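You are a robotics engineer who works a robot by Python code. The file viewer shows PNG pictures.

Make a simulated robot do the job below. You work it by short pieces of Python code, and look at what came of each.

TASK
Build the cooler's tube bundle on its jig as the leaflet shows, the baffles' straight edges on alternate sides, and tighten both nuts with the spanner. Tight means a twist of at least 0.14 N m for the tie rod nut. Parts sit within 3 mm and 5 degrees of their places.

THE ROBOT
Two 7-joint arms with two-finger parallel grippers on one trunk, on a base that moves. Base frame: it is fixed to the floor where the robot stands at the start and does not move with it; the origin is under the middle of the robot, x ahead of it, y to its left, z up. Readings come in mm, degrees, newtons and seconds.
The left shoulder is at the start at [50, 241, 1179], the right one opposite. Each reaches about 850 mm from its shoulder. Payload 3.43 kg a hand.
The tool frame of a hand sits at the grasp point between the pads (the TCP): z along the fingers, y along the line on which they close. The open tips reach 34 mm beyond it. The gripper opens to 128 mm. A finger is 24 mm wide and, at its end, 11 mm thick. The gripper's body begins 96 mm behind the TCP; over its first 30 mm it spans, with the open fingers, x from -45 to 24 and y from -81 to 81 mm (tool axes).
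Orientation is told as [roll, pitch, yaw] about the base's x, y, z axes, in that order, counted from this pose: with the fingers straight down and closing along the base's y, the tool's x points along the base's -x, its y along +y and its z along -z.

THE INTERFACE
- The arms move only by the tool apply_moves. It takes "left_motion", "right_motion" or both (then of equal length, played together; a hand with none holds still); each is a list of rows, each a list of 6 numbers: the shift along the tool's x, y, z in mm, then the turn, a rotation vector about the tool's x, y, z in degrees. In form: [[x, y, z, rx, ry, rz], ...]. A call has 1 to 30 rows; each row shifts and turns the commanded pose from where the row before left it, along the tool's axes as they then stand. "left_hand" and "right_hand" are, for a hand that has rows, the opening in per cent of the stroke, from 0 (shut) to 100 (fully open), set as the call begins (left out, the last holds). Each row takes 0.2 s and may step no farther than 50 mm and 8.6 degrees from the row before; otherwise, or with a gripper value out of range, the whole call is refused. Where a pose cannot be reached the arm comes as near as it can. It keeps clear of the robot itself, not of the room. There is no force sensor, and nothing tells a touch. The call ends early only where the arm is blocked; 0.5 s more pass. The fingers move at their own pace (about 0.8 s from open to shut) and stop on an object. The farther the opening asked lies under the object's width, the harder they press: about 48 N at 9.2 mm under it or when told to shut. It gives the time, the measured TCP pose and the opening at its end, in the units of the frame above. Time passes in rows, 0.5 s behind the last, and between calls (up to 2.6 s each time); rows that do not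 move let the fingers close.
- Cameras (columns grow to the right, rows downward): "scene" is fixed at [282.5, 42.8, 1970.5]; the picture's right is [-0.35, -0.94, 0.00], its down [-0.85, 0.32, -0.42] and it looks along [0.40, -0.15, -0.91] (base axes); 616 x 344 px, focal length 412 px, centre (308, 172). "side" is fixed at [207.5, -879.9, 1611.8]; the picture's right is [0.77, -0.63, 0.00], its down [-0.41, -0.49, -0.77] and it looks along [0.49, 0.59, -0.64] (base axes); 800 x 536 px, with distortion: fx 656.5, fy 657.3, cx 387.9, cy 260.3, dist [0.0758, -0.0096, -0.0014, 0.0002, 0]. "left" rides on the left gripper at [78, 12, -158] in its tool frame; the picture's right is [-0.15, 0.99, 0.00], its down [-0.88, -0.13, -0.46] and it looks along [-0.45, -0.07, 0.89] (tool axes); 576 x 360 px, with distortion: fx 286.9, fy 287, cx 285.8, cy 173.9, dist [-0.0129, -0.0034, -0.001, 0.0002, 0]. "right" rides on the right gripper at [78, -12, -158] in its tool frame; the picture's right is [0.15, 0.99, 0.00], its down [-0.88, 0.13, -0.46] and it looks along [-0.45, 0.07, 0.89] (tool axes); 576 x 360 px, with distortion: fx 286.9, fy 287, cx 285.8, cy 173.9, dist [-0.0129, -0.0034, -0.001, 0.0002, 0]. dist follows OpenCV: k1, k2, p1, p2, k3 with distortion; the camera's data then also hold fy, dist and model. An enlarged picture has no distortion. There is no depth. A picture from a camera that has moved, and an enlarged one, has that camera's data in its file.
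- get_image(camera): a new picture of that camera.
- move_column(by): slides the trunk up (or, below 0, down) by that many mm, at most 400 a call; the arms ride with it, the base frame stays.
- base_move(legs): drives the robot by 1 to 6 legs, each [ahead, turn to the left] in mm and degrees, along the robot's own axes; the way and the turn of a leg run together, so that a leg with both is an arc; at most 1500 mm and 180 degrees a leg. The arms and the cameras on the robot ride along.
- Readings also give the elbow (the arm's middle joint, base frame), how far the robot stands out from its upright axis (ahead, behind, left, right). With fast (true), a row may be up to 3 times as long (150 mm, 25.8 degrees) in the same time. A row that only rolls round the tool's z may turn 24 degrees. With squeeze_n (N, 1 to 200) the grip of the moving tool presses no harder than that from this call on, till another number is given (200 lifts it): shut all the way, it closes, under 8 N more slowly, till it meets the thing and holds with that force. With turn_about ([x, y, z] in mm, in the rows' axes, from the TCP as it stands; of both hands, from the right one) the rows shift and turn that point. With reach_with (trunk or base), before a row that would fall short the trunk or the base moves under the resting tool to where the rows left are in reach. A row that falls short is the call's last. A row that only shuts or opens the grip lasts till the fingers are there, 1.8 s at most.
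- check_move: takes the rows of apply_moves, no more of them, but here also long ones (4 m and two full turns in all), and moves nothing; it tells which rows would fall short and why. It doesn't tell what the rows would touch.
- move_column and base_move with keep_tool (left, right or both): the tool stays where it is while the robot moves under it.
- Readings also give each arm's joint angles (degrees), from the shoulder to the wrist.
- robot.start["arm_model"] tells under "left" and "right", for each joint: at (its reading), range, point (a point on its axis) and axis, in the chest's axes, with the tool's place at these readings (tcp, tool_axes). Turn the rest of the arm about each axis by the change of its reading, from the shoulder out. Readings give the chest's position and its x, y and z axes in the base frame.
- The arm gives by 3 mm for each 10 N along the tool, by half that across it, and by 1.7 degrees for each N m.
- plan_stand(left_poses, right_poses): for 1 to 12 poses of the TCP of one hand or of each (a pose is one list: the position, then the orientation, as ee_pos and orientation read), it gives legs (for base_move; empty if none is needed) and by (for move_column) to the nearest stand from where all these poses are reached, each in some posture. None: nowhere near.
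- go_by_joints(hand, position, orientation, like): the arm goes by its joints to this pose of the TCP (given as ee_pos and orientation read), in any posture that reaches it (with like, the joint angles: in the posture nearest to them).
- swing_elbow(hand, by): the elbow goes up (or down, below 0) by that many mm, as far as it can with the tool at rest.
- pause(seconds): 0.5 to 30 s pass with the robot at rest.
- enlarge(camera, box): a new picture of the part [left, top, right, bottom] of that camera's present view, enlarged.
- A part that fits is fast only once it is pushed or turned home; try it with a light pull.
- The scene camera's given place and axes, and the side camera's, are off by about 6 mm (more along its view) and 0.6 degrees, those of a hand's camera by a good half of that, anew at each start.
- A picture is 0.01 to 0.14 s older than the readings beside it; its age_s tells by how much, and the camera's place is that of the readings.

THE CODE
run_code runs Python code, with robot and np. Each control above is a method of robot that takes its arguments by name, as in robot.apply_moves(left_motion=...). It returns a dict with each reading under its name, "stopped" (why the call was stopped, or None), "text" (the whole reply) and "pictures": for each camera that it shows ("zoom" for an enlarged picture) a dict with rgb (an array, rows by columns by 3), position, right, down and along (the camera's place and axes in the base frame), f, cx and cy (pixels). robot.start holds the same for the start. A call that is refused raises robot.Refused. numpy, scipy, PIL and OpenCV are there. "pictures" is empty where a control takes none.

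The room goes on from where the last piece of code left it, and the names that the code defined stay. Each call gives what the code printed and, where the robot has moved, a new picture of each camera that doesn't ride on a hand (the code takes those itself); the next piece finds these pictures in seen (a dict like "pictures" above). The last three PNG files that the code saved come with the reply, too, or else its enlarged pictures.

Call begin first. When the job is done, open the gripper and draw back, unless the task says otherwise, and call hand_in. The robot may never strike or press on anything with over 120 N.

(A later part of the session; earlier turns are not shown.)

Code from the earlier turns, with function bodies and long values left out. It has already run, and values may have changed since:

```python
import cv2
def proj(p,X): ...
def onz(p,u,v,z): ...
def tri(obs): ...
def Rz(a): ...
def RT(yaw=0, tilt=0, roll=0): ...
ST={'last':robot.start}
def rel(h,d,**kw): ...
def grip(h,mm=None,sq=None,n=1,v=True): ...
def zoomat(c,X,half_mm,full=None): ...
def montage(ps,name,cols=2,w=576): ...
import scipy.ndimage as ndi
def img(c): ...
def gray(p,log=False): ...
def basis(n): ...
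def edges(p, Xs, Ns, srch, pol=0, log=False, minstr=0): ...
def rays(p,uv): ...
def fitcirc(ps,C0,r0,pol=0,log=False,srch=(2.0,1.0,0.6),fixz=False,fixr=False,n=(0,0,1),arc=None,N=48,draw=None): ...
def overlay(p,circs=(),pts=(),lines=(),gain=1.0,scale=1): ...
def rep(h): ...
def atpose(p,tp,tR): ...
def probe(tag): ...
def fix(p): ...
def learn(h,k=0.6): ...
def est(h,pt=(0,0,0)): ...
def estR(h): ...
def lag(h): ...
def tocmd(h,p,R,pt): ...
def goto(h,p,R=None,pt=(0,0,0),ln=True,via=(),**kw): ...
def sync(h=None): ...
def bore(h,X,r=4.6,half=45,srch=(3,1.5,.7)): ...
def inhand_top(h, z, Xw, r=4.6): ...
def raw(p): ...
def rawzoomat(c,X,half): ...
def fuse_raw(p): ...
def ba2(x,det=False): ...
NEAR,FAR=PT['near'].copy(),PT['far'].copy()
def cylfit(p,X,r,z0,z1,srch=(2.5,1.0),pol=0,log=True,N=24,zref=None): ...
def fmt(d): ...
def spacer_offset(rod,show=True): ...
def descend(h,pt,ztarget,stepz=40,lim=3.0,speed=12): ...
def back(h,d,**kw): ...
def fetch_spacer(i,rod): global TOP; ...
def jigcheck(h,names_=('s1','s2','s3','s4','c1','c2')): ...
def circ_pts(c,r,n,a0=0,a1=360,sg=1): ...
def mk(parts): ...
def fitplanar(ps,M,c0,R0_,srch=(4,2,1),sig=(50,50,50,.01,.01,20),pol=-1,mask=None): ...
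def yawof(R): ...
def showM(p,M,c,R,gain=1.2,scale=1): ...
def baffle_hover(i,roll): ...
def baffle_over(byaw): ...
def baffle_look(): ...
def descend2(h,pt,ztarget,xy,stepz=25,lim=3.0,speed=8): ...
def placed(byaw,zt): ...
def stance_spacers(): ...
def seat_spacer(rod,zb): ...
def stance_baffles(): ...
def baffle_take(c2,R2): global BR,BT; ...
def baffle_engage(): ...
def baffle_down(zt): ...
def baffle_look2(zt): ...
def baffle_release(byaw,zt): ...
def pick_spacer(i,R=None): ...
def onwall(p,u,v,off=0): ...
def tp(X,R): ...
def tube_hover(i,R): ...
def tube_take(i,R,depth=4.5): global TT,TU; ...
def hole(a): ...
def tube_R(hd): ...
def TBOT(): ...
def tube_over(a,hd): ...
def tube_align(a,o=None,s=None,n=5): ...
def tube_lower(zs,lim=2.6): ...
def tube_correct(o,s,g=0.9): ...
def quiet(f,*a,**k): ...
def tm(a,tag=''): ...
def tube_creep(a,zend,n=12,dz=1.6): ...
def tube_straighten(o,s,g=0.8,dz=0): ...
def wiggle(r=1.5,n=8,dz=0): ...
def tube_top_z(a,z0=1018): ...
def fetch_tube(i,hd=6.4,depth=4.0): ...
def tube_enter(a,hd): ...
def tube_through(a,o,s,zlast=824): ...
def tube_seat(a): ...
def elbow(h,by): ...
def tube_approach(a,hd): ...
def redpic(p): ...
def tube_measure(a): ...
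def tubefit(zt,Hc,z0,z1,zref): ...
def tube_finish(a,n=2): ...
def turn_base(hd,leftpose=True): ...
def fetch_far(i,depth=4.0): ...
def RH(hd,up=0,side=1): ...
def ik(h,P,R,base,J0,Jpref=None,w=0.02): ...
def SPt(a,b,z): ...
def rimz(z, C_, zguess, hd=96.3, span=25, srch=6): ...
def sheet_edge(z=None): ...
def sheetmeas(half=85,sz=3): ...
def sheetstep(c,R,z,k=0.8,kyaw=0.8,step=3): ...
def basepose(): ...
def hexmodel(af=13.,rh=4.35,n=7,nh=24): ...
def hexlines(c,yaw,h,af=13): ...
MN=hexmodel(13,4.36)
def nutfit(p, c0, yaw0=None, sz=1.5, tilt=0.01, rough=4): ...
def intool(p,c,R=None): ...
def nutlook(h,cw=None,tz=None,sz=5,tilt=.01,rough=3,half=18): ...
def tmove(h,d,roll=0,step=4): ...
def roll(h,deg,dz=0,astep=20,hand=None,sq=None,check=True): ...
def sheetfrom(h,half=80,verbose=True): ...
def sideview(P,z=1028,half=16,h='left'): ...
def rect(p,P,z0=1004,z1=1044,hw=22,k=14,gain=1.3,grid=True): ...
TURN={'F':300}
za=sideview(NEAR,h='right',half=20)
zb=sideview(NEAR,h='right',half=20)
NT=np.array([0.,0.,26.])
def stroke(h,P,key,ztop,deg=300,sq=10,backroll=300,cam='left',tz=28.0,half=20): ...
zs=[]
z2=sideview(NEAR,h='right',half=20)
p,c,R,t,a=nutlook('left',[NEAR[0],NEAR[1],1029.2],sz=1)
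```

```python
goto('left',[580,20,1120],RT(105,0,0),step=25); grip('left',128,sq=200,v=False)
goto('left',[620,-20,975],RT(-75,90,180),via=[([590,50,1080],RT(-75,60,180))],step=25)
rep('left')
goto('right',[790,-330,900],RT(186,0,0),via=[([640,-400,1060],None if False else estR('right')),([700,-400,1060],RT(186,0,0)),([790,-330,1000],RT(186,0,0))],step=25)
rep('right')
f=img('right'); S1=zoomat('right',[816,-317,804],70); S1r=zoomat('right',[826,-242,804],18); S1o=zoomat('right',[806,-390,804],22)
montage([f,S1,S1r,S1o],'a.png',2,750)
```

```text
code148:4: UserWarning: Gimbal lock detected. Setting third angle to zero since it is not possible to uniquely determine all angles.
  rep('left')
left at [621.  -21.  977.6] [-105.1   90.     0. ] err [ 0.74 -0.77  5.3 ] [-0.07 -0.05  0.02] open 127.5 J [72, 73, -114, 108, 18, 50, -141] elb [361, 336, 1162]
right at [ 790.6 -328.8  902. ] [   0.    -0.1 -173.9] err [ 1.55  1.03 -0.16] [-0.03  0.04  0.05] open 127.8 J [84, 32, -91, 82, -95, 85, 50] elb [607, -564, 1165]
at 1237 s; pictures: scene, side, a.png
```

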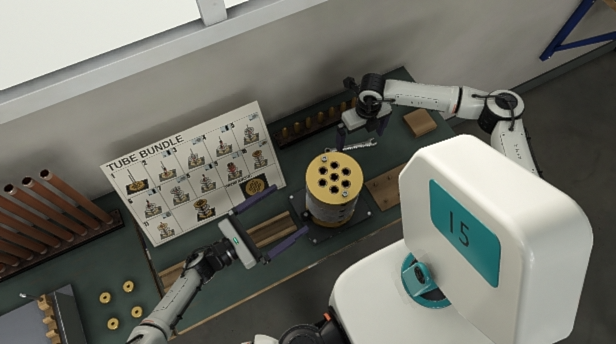

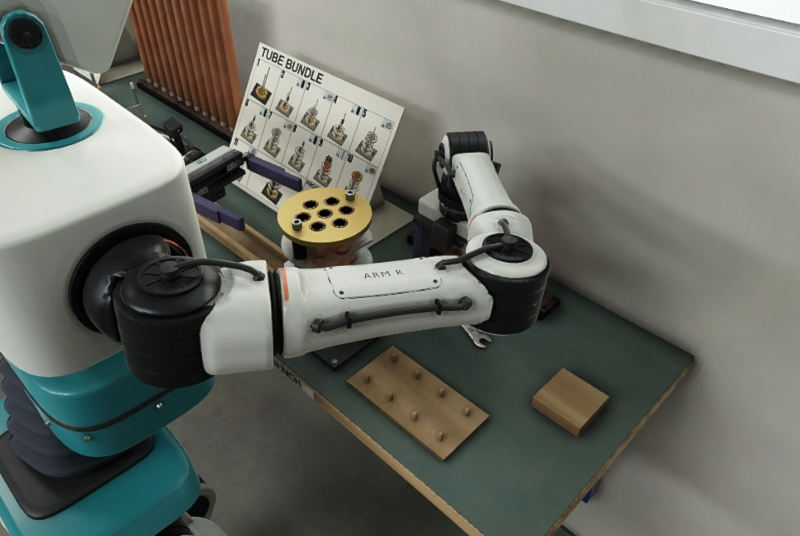

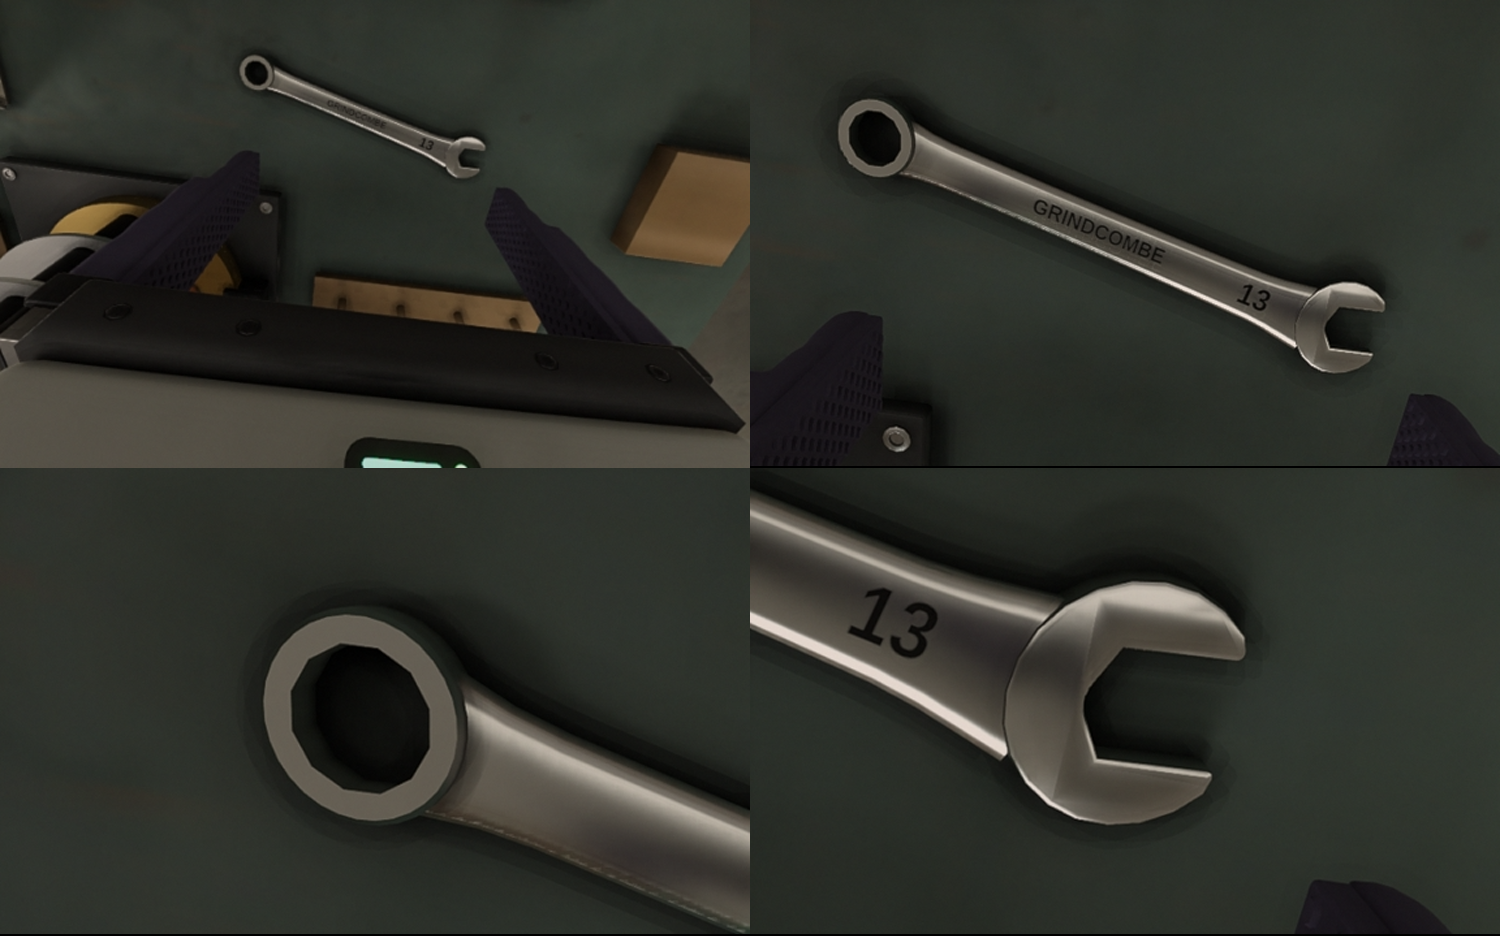

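```python
def ortho(p,c,yaw,hw,hh,k=12,gain=1.6,z=None):
    a=np.arange(-hw,hw,1/k); b=np.arange(hh,-hh,-1/k); A,B=np.meshgrid(a,b); Q=Rz(yaw)
    X=np.array(c,float)+A.reshape(-1,1)*Q[:,0]+B.reshape(-1,1)*Q[:,1]
    q=proj(p,X).reshape(*A.shape,2).astype(np.float32)
    im=cv2.remap(np.ascontiguousarray(p['rgb']),q[...,0],q[...,1],cv2.INTER_CUBIC)
    return np.ascontiguousarray(np.clip(255*(im/255.)**(1/gain),0,255).astype(np.uint8))
S1h=zoomat('right',[816,-317,804],22)
grip('right',40,sq=200,v=False)
goto('right',[815,-325,870],RT(82.5,0,0),astep=8); rep('right')
f=img('right'); S2o=zoomat('right',[806,-390,804],18); S2h=zoomat('right',[815,-325,804],22); S2=zoomat('right',[810,-350,804],50)
montage([f,S2,S2o,S2h],'a.png',2,750)
montage([overlay(S1r,gain=2.2),overlay(S1o,gain=2.2),overlay(S1h,gain=2.2),overlay(S2o,gain=2.2)],'b.png',2,864)
```

```text
right at [ 814.  -323.6  871.9] [-0.1  0.2 82.4] err [0.16 1.49 0.75] [-0.2  -0.05 -0.12] open 40.7 J [79, 27, -89, 74, -98, 83, 149] elb [616, -545, 1144]
at 1241 s; pictures: scene, side, a.png, b.png
```

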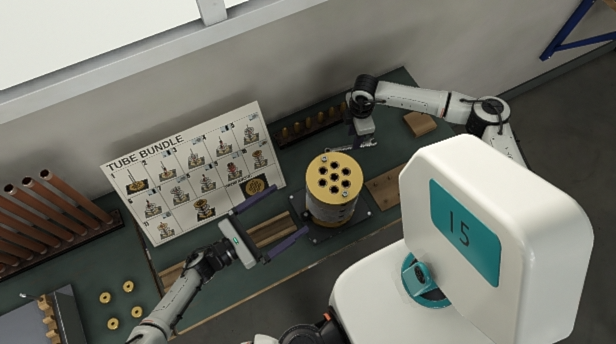

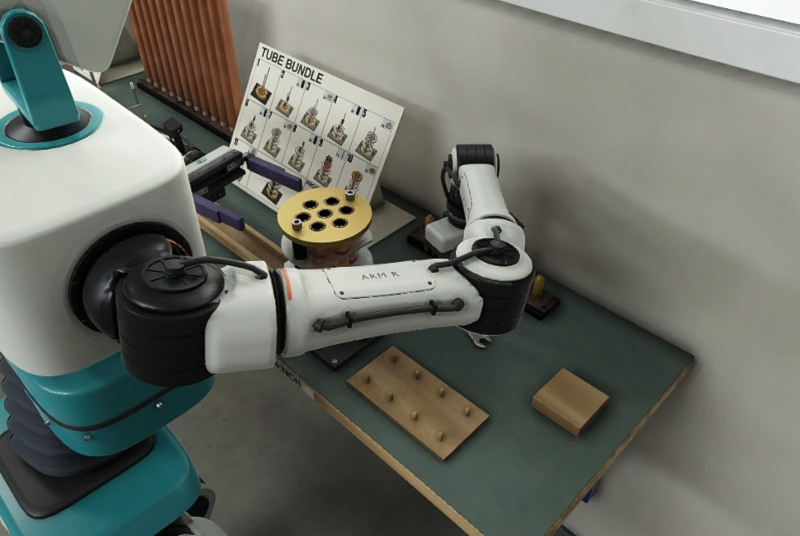

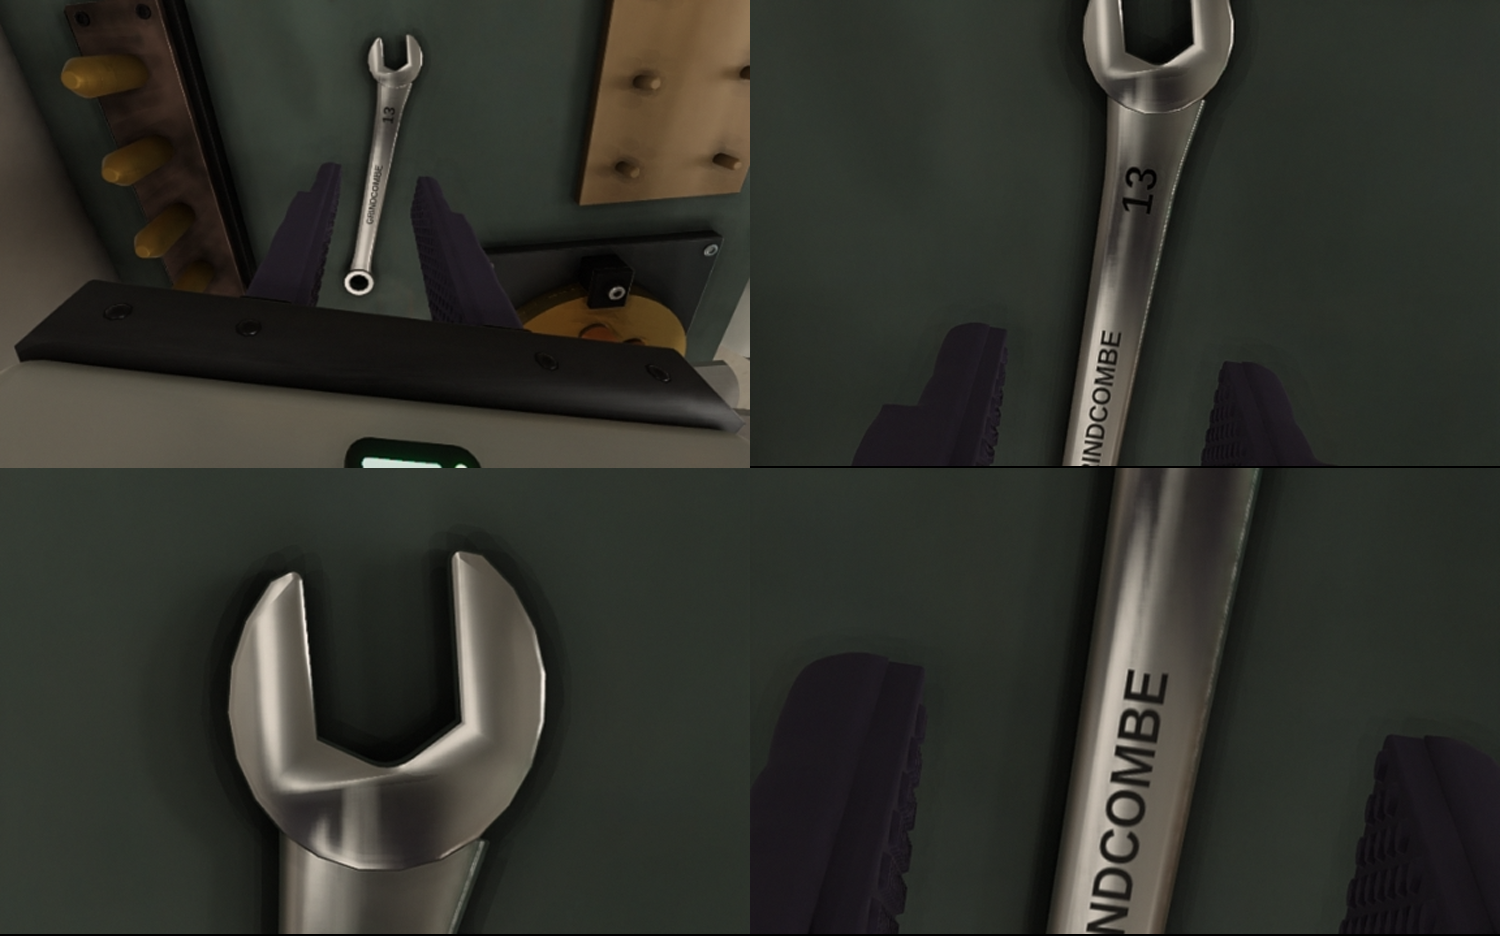

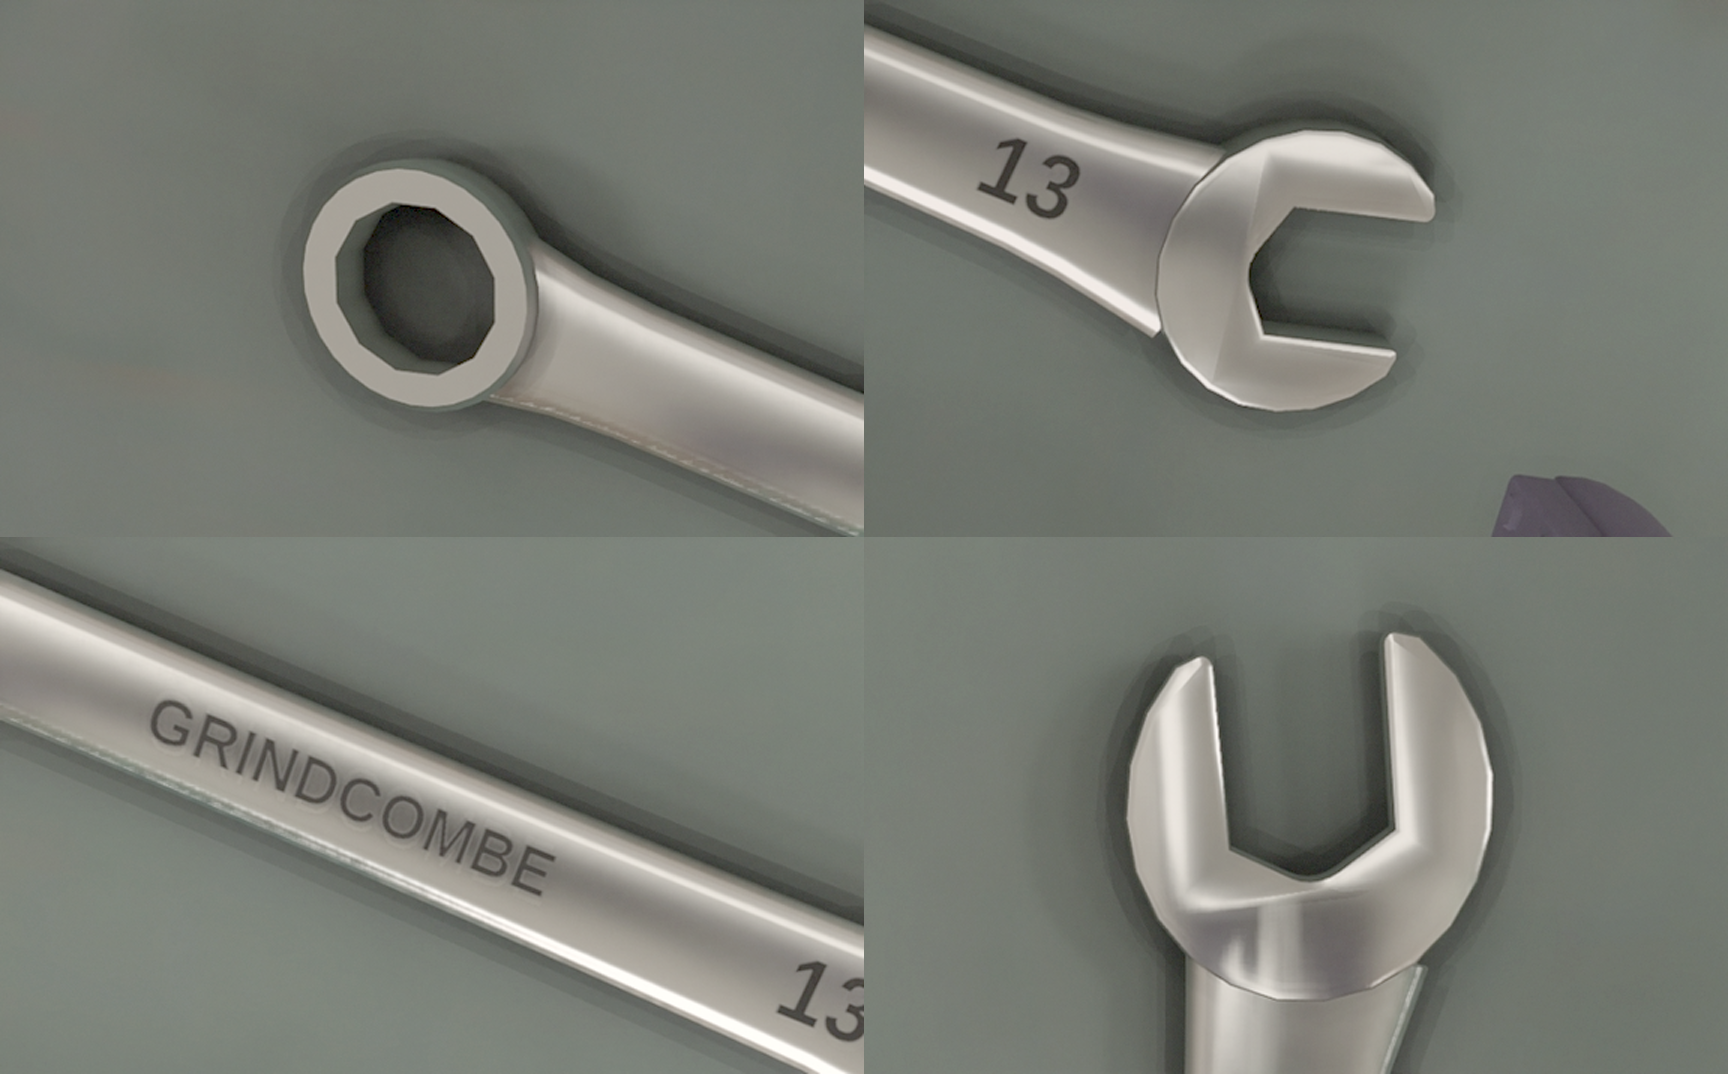

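```python
def px(u,v,ox=0,oy=0,s=1.5): return ((u-ox+.5)/s-.5,(v-oy+.5)/s-.5)
A=[(px(1294,207,864),px(1229,849,864,537)),(px(1264,336,864),px(1395,829,864,537)),(px(1431,221,864),px(1211,662,864,537)),(px(1394,351,864),px(1386,637,864,537))]
Q=[]
for a_,b_ in A:
    X=tri([(S1o,*a_),(S2o,*b_)]); print(X); Q.append(X[0])
zt=np.mean([q[2] for q in Q]); Q2=[onz(S2o,*b_,zt) for a_,b_ in A]; print(np.array(Q2), np.linalg.norm(Q2[0]-Q2[1]), np.linalg.norm(Q2[2]-Q2[3]),np.linalg.norm(Q2[0]-Q2[2]),np.linalg.norm(Q2[1]-Q2[3]))
for i,j in ((0,2),(1,3)): d=Q2[j]-Q2[i]; print(np.degrees(np.arctan2(d[1],d[0])))
# ring thickness
for a_,b_ in ((px(336,262),px(364,250)),(px(336,304),px(364,290))):
    T=onz(S1r,*a_,807); hs=np.arange(4,12,.1); e=[np.linalg.norm(proj(S1r,T-[0,0,h])[0]-b_) for h in hs]; print('ring h',hs[np.argmin(e)],min(e))
S2r=zoomat('right',[826,-242,806],18)
o1=fitcirc([S1r,S2r],[826,-242,807],11,pol=-1,srch=(3,1.5,.8)); print(o1)
o_=ortho(S2,[812,-345,803.5],-97.5,60,20,k=10); o2=ortho(S1,[816,-317,803.5],-97.5,95,20,k=6.3)
montage([o_,o2],'a.png',1,1200); montage([overlay(S2r,gain=2,circs=[(o1[0],o1[1])])],'b.png',1,900)
```

```text
(array([ 811.88, -386.73,  806.24]), [0.38, 0.38])
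(array([ 798.54, -388.49,  806.77]), [0.37, 0.37])
(array([ 813.93, -400.38,  806.66]), [0.59, 0.59])
(array([ 800.11, -402.32,  805.88]), [0.48, 0.48])
[[ 811.55 -386.58  806.38]
 [ 798.17 -388.31  806.38]
 [ 813.4  -400.11  806.38]
 [ 799.72 -402.11  806.38]] 13.494008722169848 13.824126493481854 13.661024415266258 13.886642082977279
-82.23218142462869
-83.59319749635873
ring h 8.999999999999982 2.9120861655273416
ring h 9.199999999999982 3.296900561901987
(array([ 824.98, -242.38,  810.46]), np.float64(10.143676909651743), 0.041526389589025214)
at 1241 s; pictures: a.png, b.png
```

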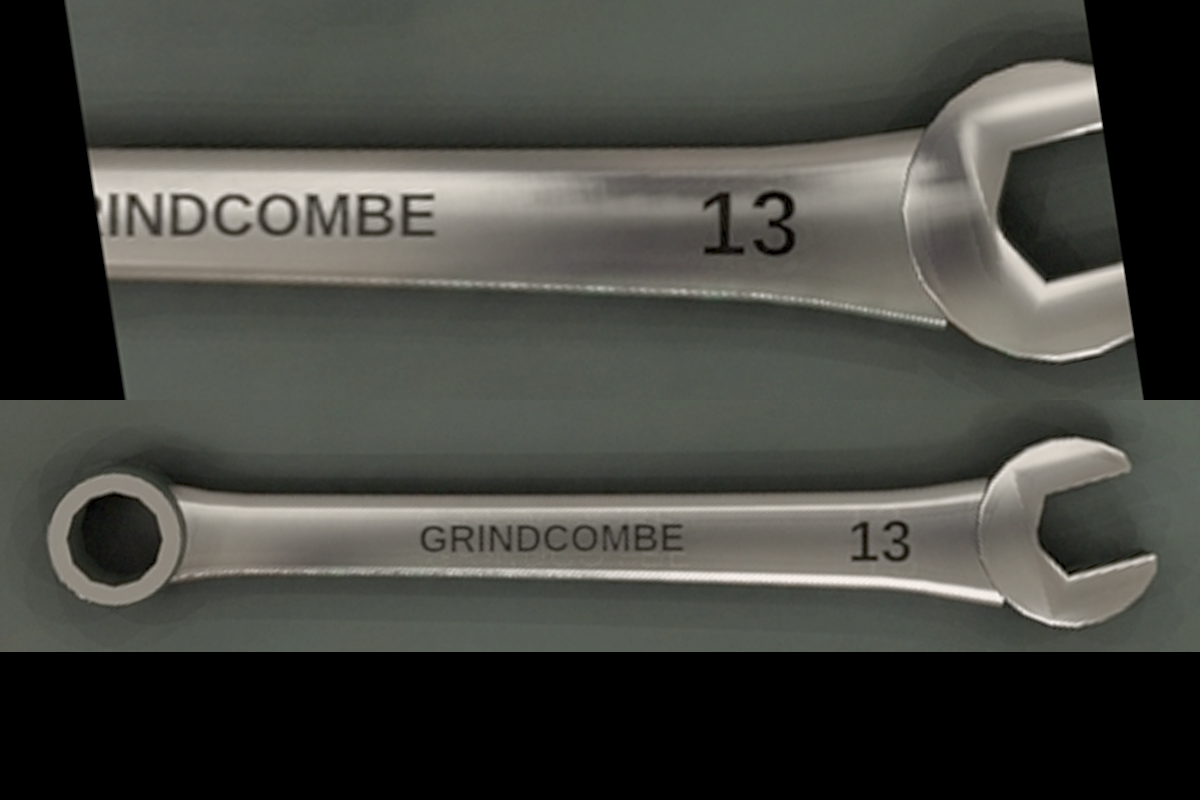

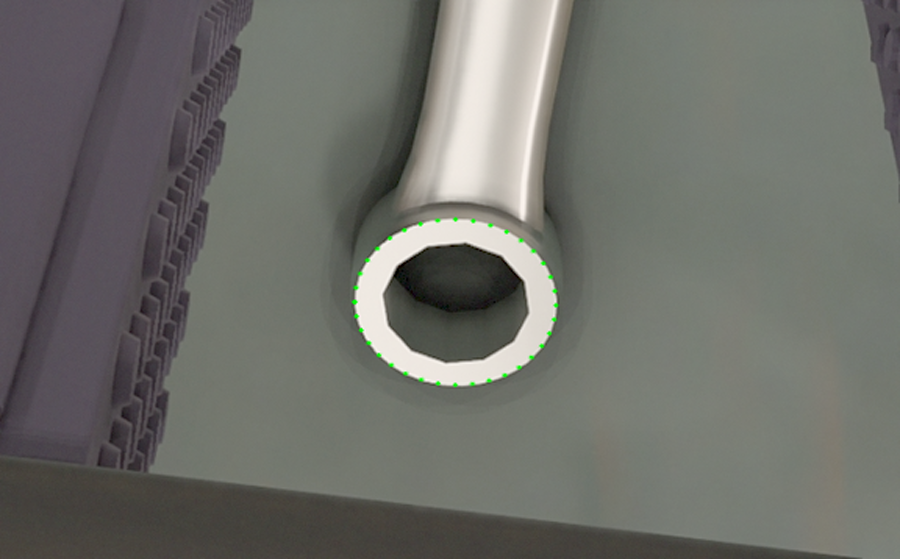

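```python
JW0=np.array([805.3,-391.3,806.4]); JY0=-82.9
k=20; oo=ortho(S2o,JW0,JY0,18,18,k=k,gain=1)
g=ndi.gaussian_filter(oo.astype(float).mean(2),1.5); mk=(g>62).astype(np.uint8)
mk=ndi.binary_fill_holes(ndi.binary_closing(mk,iterations=3)).astype(np.uint8)
cs=max(cv2.findContours(mk,cv2.RETR_EXTERNAL,cv2.CHAIN_APPROX_NONE)[0],key=len)[:,0,:].astype(float)
xy=np.c_[cs[:,0]/k-18,18-cs[:,1]/k]; sm=ndi.gaussian_filter1d(xy,6,axis=0,mode='wrap')
tg=np.roll(sm,-8,0)-np.roll(sm,8,0); tg/=np.linalg.norm(tg,axis=1)[:,None]; nn=np.c_[tg[:,1],-tg[:,0]]
tst=sm+nn*.5; ins=ndi.map_coordinates(mk.astype(float),[(18-tst[:,1])*k,(tst[:,0]+18)*k],order=1)
if ins.mean()>.5: nn=-nn
cur=np.abs(np.cross(np.c_[np.roll(tg,-10,0),0*tg[:,0]],np.c_[np.roll(tg,10,0),0*tg[:,0]])[:,2])
keep=(sm[:,0]>-7.5)&(cur<.3); idx=np.where(keep)[0][::16]
MJ=(np.c_[sm[idx],np.zeros(len(idx))],np.c_[nn[idx],np.zeros(len(idx))])
# refine points on the real edge
uv,ii,st=edges(S2o,JW0+MJ[0]@Rz(JY0).T,MJ[1]@Rz(JY0).T,.6,-1)
Pn=np.array([Rz(JY0).T@(onz(S2o,*q,JW0[2])-JW0) for q in uv]); MJ=(Pn,MJ[1][ii])
for s in (1,-1):
    m=(np.abs(MJ[0][:,1]-s*6.8)<.9)&(MJ[0][:,0]>-3)&(MJ[0][:,0]<8.5)&(MJ[1][:,1]*s<-.9); print(s,m.sum(),np.polyfit(MJ[0][m,0],MJ[0][m,1],1))
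m=(np.abs(MJ[0][:,1])<6)&(MJ[0][:,0]<0); print(MJ[0][m,:2].round(2))
c,R,q=fitplanar([S1o],MJ,JW0,Rz(JY0),srch=(1.5,.8,.5),sig=(50,50,5,.01,.01,20)); print(c,yawof(R),q)
montage([showM(S2o,MJ,JW0,Rz(JY0)),showM(S1o,MJ,c,R)],'a.png',2,800)
```

```text
1 15 [0.01 6.82]
-1 14 [ 0.   -6.73]
[[-4.47 -5.76]
 [-4.93 -4.97]
 [-5.36 -4.17]
 [-5.81 -3.37]
 [-6.26 -2.58]
 [-6.65 -1.77]
 [-6.94 -0.96]
 [-7.08 -0.15]
 [-6.97  1.03]
 [-6.7   1.82]
 [-6.28  2.62]
 [-5.84  3.42]
 [-5.41  4.21]
 [-4.98  5.02]
 [-4.53  5.8 ]]
[ 805.96 -391.79  805.88] -82.39759944800011 (0.06, 90)
at 1241 s; pictures: a.png
```

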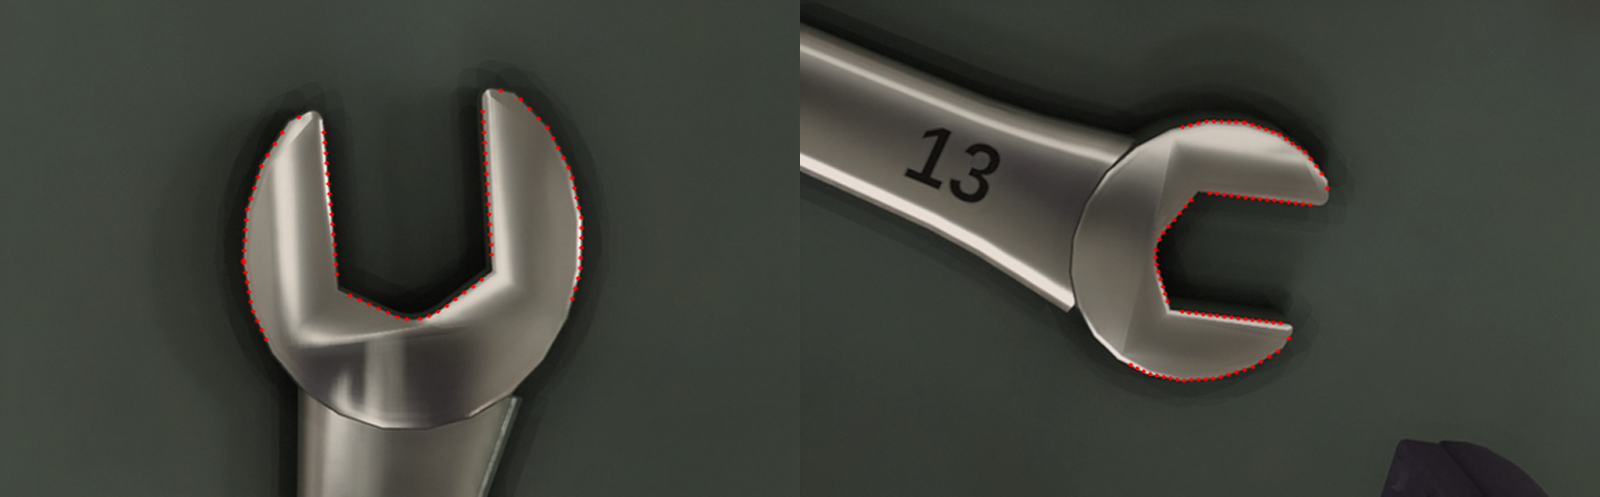

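```python
def jawlook(h='right',cw=None,Rw=None,tz=None,Rt=None,sz=5,tilt=.01,srch=(2,1,.6),pol=-1,half=22,v=True):
    f=img(h)
    if cw is None: cw=f['tp']+f['tR']@np.array(tz,float); Rw=f['tR']@Rt
    p=zoomat(h,cw,half,full=f); c,R,q=fitplanar([p],MJ,cw,Rw,srch=srch,sig=(50,50,sz,tilt,tilt,20),pol=pol)
    t=intool(p,c); Rt_=p['tR'].T@R; a=np.degrees(np.arctan2(Rt_[1,0],Rt_[0,0]))
    if v: print('jaw',c.round(2),'yaw',round(yawof(R),2),q,'tool',t.round(2),round(a,2),'tp',p['tp'].round(1))
    return p,c,R,t,a
grip('right',28,v=False)
G=np.array([805.5,-391.4,0])+62*np.array([np.cos(np.radians(82.5)),np.sin(np.radians(82.5)),0])
goto('right',[G[0],G[1],848],RT(82.5,0,0),step=6)
p,c,R,t,a=jawlook(cw=JW0,Rw=Rz(JY0))
tmove('right',[(t[0]-62)*.7,t[1]*.7,t[2]-33],step=3)
p,c,R,t,a=jawlook(cw=JW0,Rw=Rz(JY0)); print(lag('right'))
montage([showM(p,MJ,c,R),img('right'),zoomat('left',[G[0],G[1],810],30),zoomat('side',[G[0],G[1],810],30)],'a.png',2,750)
```

```text
jaw [ 806.97 -392.39  806.1 ] yaw -82.62 (0.02, 90) tool [62.32 -1.04 40.64] -14.95 tp [ 814.1 -330.4  846.6]
jaw [ 806.81 -392.45  805.07] yaw -82.68 (0.02, 90) tool [62.04 -0.6  33.7 ] -14.9 tp [ 814.4 -330.8  838.6]
(array([-0.22, -0.24, -0.97]), array([-0.13, -0.01, -0.04]))
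at 1245 s; pictures: scene, side, a.png
```

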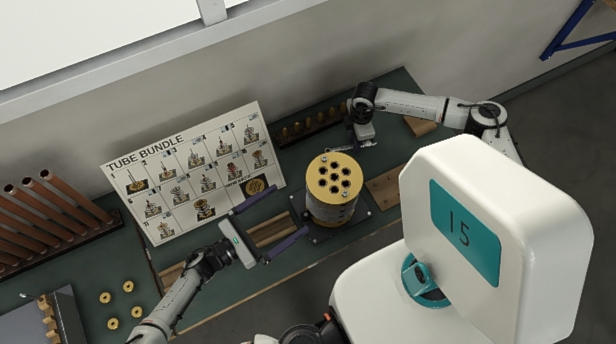

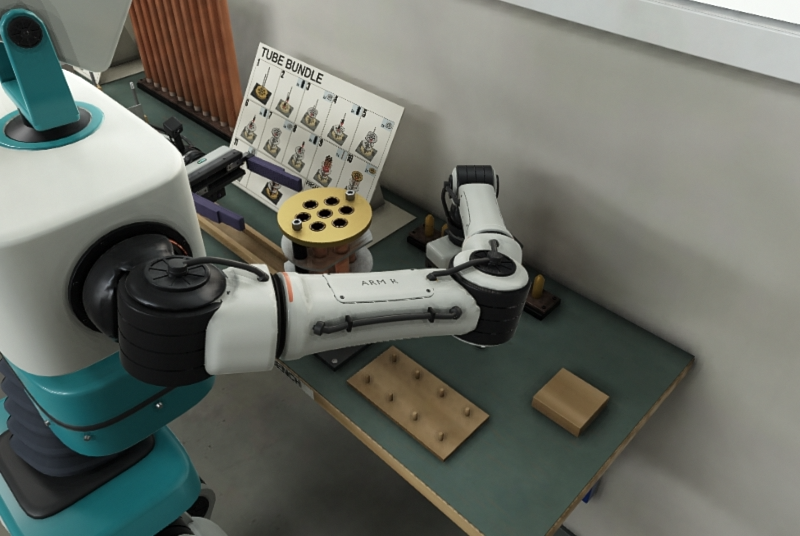

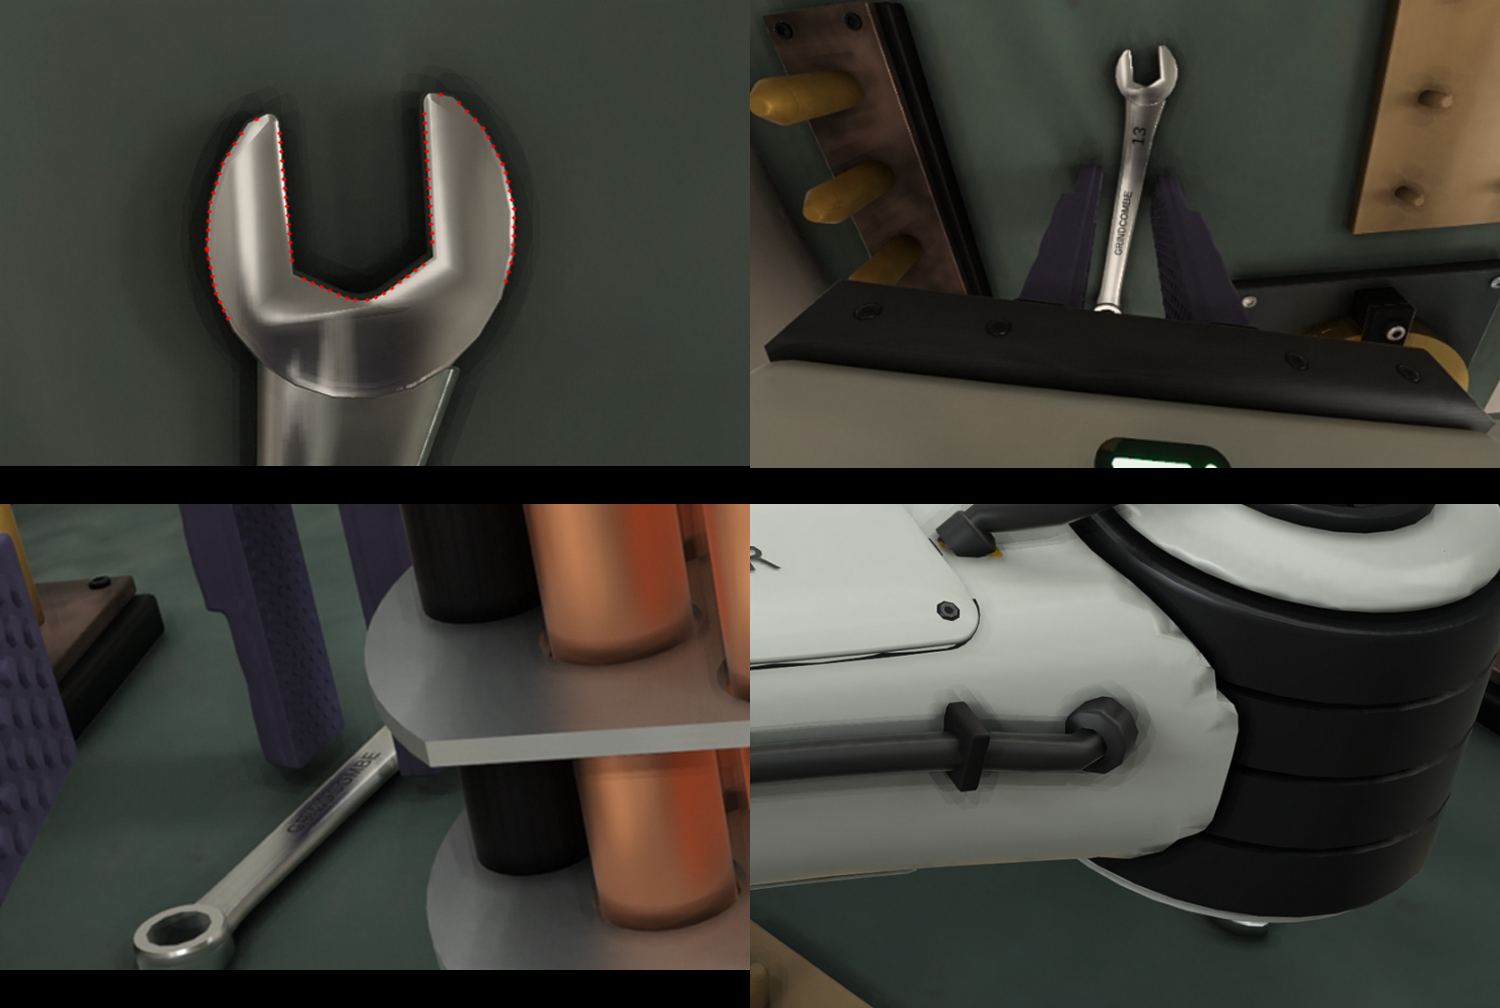

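```python
prev=t[2]; tot=0
for i in range(7):
    tmove('right',[0,t[1]*.3 if i<2 else 0,1.2],step=1.2); tot+=1.2
    p,c,R,t,a=jawlook(cw=c,Rw=R); print('   cmd',round(tot,1),'moved',round(33.7-t[2],2))
    if t[2]<27.6 or (i>=3 and tot-(33.7-t[2])>1.5): break
    prev=t[2]
montage([zoomat('right',est('right',[0,0,32]),18),zoomat('left',[G[0],G[1],805],20)],'a.png',2,750)
```

```text
jaw [ 806.68 -392.46  805.71] yaw -82.68 (0.02, 90) tool [61.46 -0.61 32.86] -14.91 tp [ 814.2 -331.3  838.3]
   cmd 1.2 moved 0.84
jaw [ 806.77 -392.51  805.11] yaw -82.65 (0.02, 90) tool [61.59 -0.7  31.75] -14.92 tp [ 814.2 -331.3  836.7]
   cmd 2.4 moved 1.95
jaw [ 806.77 -391.66  805.44] yaw -82.73 (0.02, 90) tool [61.27  0.07 30.72] -14.9 tp [ 815.  -330.9  836. ]
   cmd 3.6 moved 2.98
jaw [ 806.55 -391.46  805.61] yaw -82.7 (0.02, 90) tool [61.31  0.32 29.69] -14.9 tp [ 814.9 -330.6  835.1]
   cmd 4.8 moved 4.01
jaw [ 806.21 -390.81  805.84] yaw -82.67 (0.02, 90) tool [62.   -0.04 28.62] -14.91 tp [ 814.3 -329.3  834.3]
   cmd 6.0 moved 5.08
jaw [ 807.28 -391.06  806.14] yaw -82.72 (0.02, 90) tool [62.56 -0.42 27.9 ] -14.88 tp [ 815.1 -329.   834. ]
   cmd 7.2 moved 5.8
jaw [ 807.28 -391.08  806.21] yaw -82.7 (0.02, 90) tool [62.56 -0.44 27.78] -14.9 tp [ 815.1 -329.   834. ]
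   cmd 8.4 moved 5.92
at 1249 s; pictures: scene, side, a.png
```

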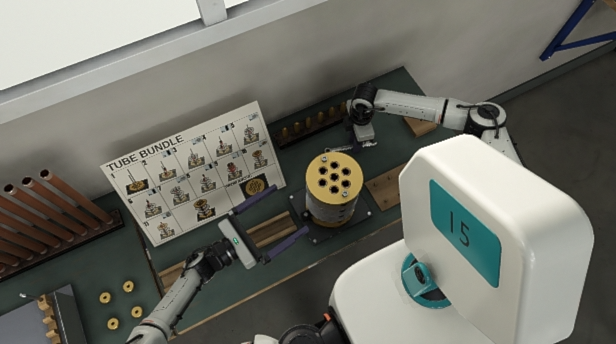

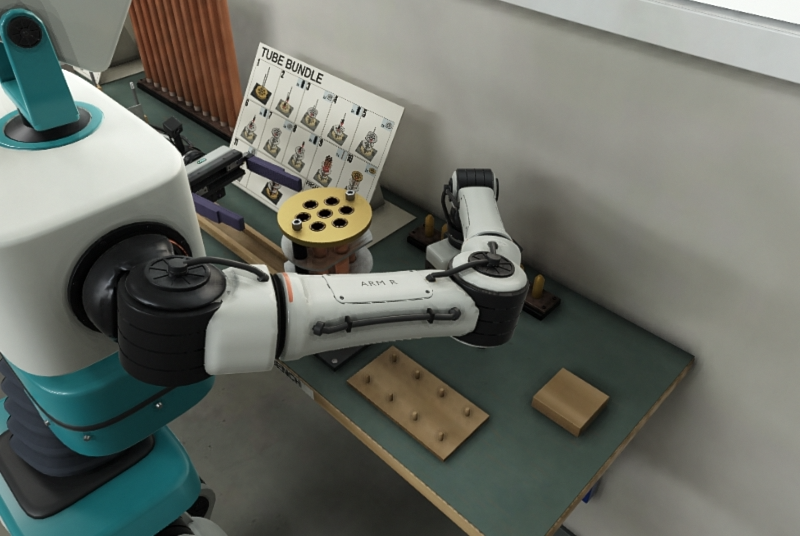

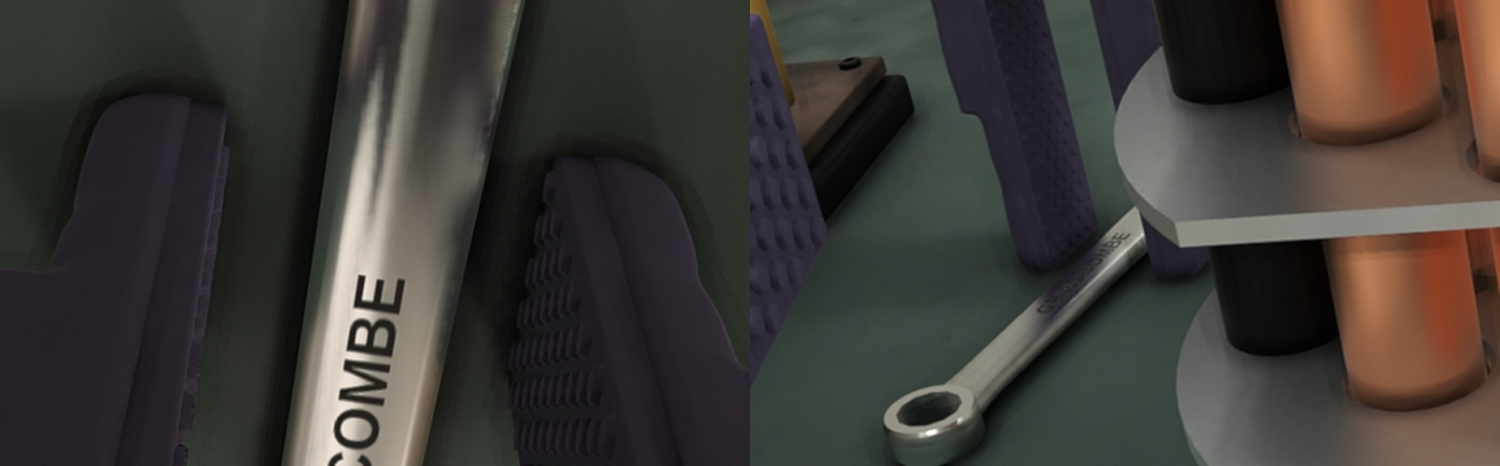

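```python
tmove('right',[0,0,-1.9],step=1)
p,c,R,t,a=jawlook(cw=c,Rw=R)
SPAN_HOME=(c.copy(),R.copy(),p['tp'].copy(),p['tR'].copy())
if t[2]<29:
    grip('right',0,sq=20,n=1)
    grip('right',0,sq=200,n=4)
    p,c,R,t,a=jawlook(cw=c,Rw=R,tilt=3)
    JT=t.copy(); JR=p['tR'].T@R
    rel('right',[0,0,20],step=4,v=False)
    p,c,R,t,a=jawlook(tz=JT,Rt=JR,tilt=3); print(ST['right_opening'])
montage([showM(p,MJ,c,R),zoomat('left',est('right',[-20,0,30]),40)],'a.png',2,750)
```

```text
jaw [ 807.13 -391.09  806.23] yaw -82.73 (0.02, 90) tool [62.55 -0.15 27.76] -14.87 tp [ 815.2 -329.1  834. ]
right opening 13.5
right opening 13.2
jaw [ 807.85 -391.94  805.75] yaw -82.26 (0.02, 90) tool [61.42 -2.37 27.81] -15.35 tp [ 813.6 -330.7  833.4]
jaw [ 808.76 -392.37  825.38] yaw -82.16 (0.02, 88) tool [61.41 -2.37 27.92] -15.4 tp [ 814.5 -331.1  853.2]
13.2
at 1254 s; pictures: scene, side, a.png
```

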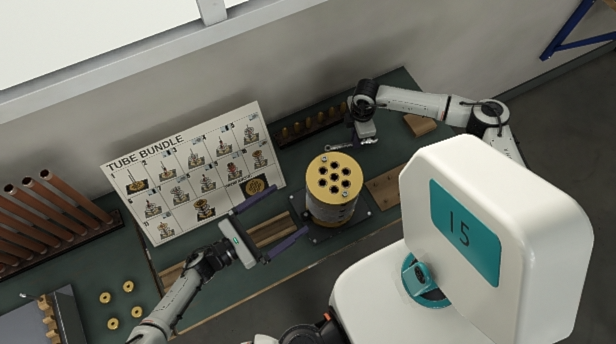

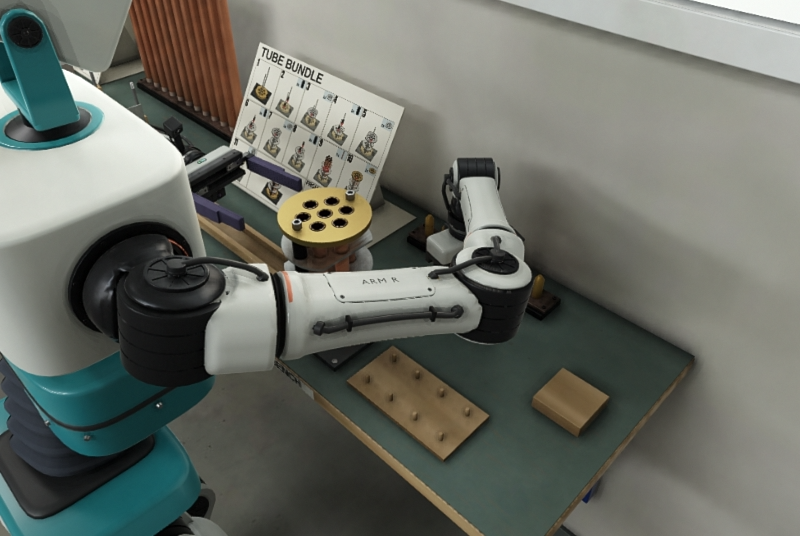

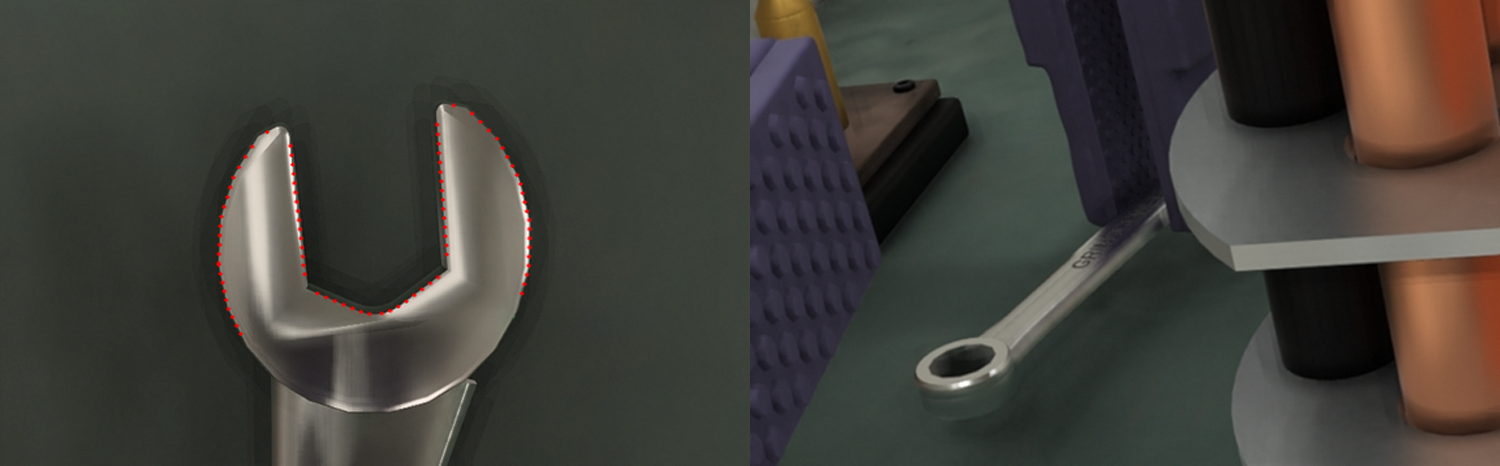

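```python
JT=t.copy(); JR=p['tR'].T@R; JA=a
def Rjaw(psi): return RT(psi+JA+180,0,0)    # tool pose for a jaw axis heading psi
def u_(a): return np.array([np.cos(np.radians(a)),np.sin(np.radians(a)),0])
goto('right',[800,-320,1085],RT(82.5,0,0),via=[([814,-330,950],None)],step=20)
roll('right',-(213.4+JA+97.5),astep=14); learn('right'); rep('right')
NF=np.array([705.0,-172.1,1029.0]); PSI=213.4
goto('right',NF-26*u_(PSI)+[0,0,16],Rjaw(PSI),pt=JT,step=15); rep('right')
p,c,R,t,a=jawlook(tz=JT,Rt=JR,tilt=3,pol=0)
montage([showM(p,MJ,c,R),img('right'),zoomat('left',NF+[15,0,5],30)],'a.png',2,750)
```

```text
right at [ 801.5 -319.1 1085.2] [ 0.1  0.  18.2] err [ 2.22  0.81 -0.68] [-0.07 -0.06  0.08] open 13.2 J [98, 27, -80, 75, -86, 105, -144] elb [615, -543, 1241]
right at [ 785.  -137.7 1072.4] [ 0.1  0.  18. ] err [ 1.78 -0.91 -1.19] [ 0.05 -0.04  0.01] open 13.2 J [99, -2, -82, 53, -88, 102, -137] elb [623, -384, 1249]
jaw [ 727.28 -159.06 1044.46] yaw -146.3 (0.04, 77) tool [61.43 -2.44 27.88] -15.61 tp [ 784.9 -137.7 1072.4]
at 1266 s; pictures: scene, side, a.png
```

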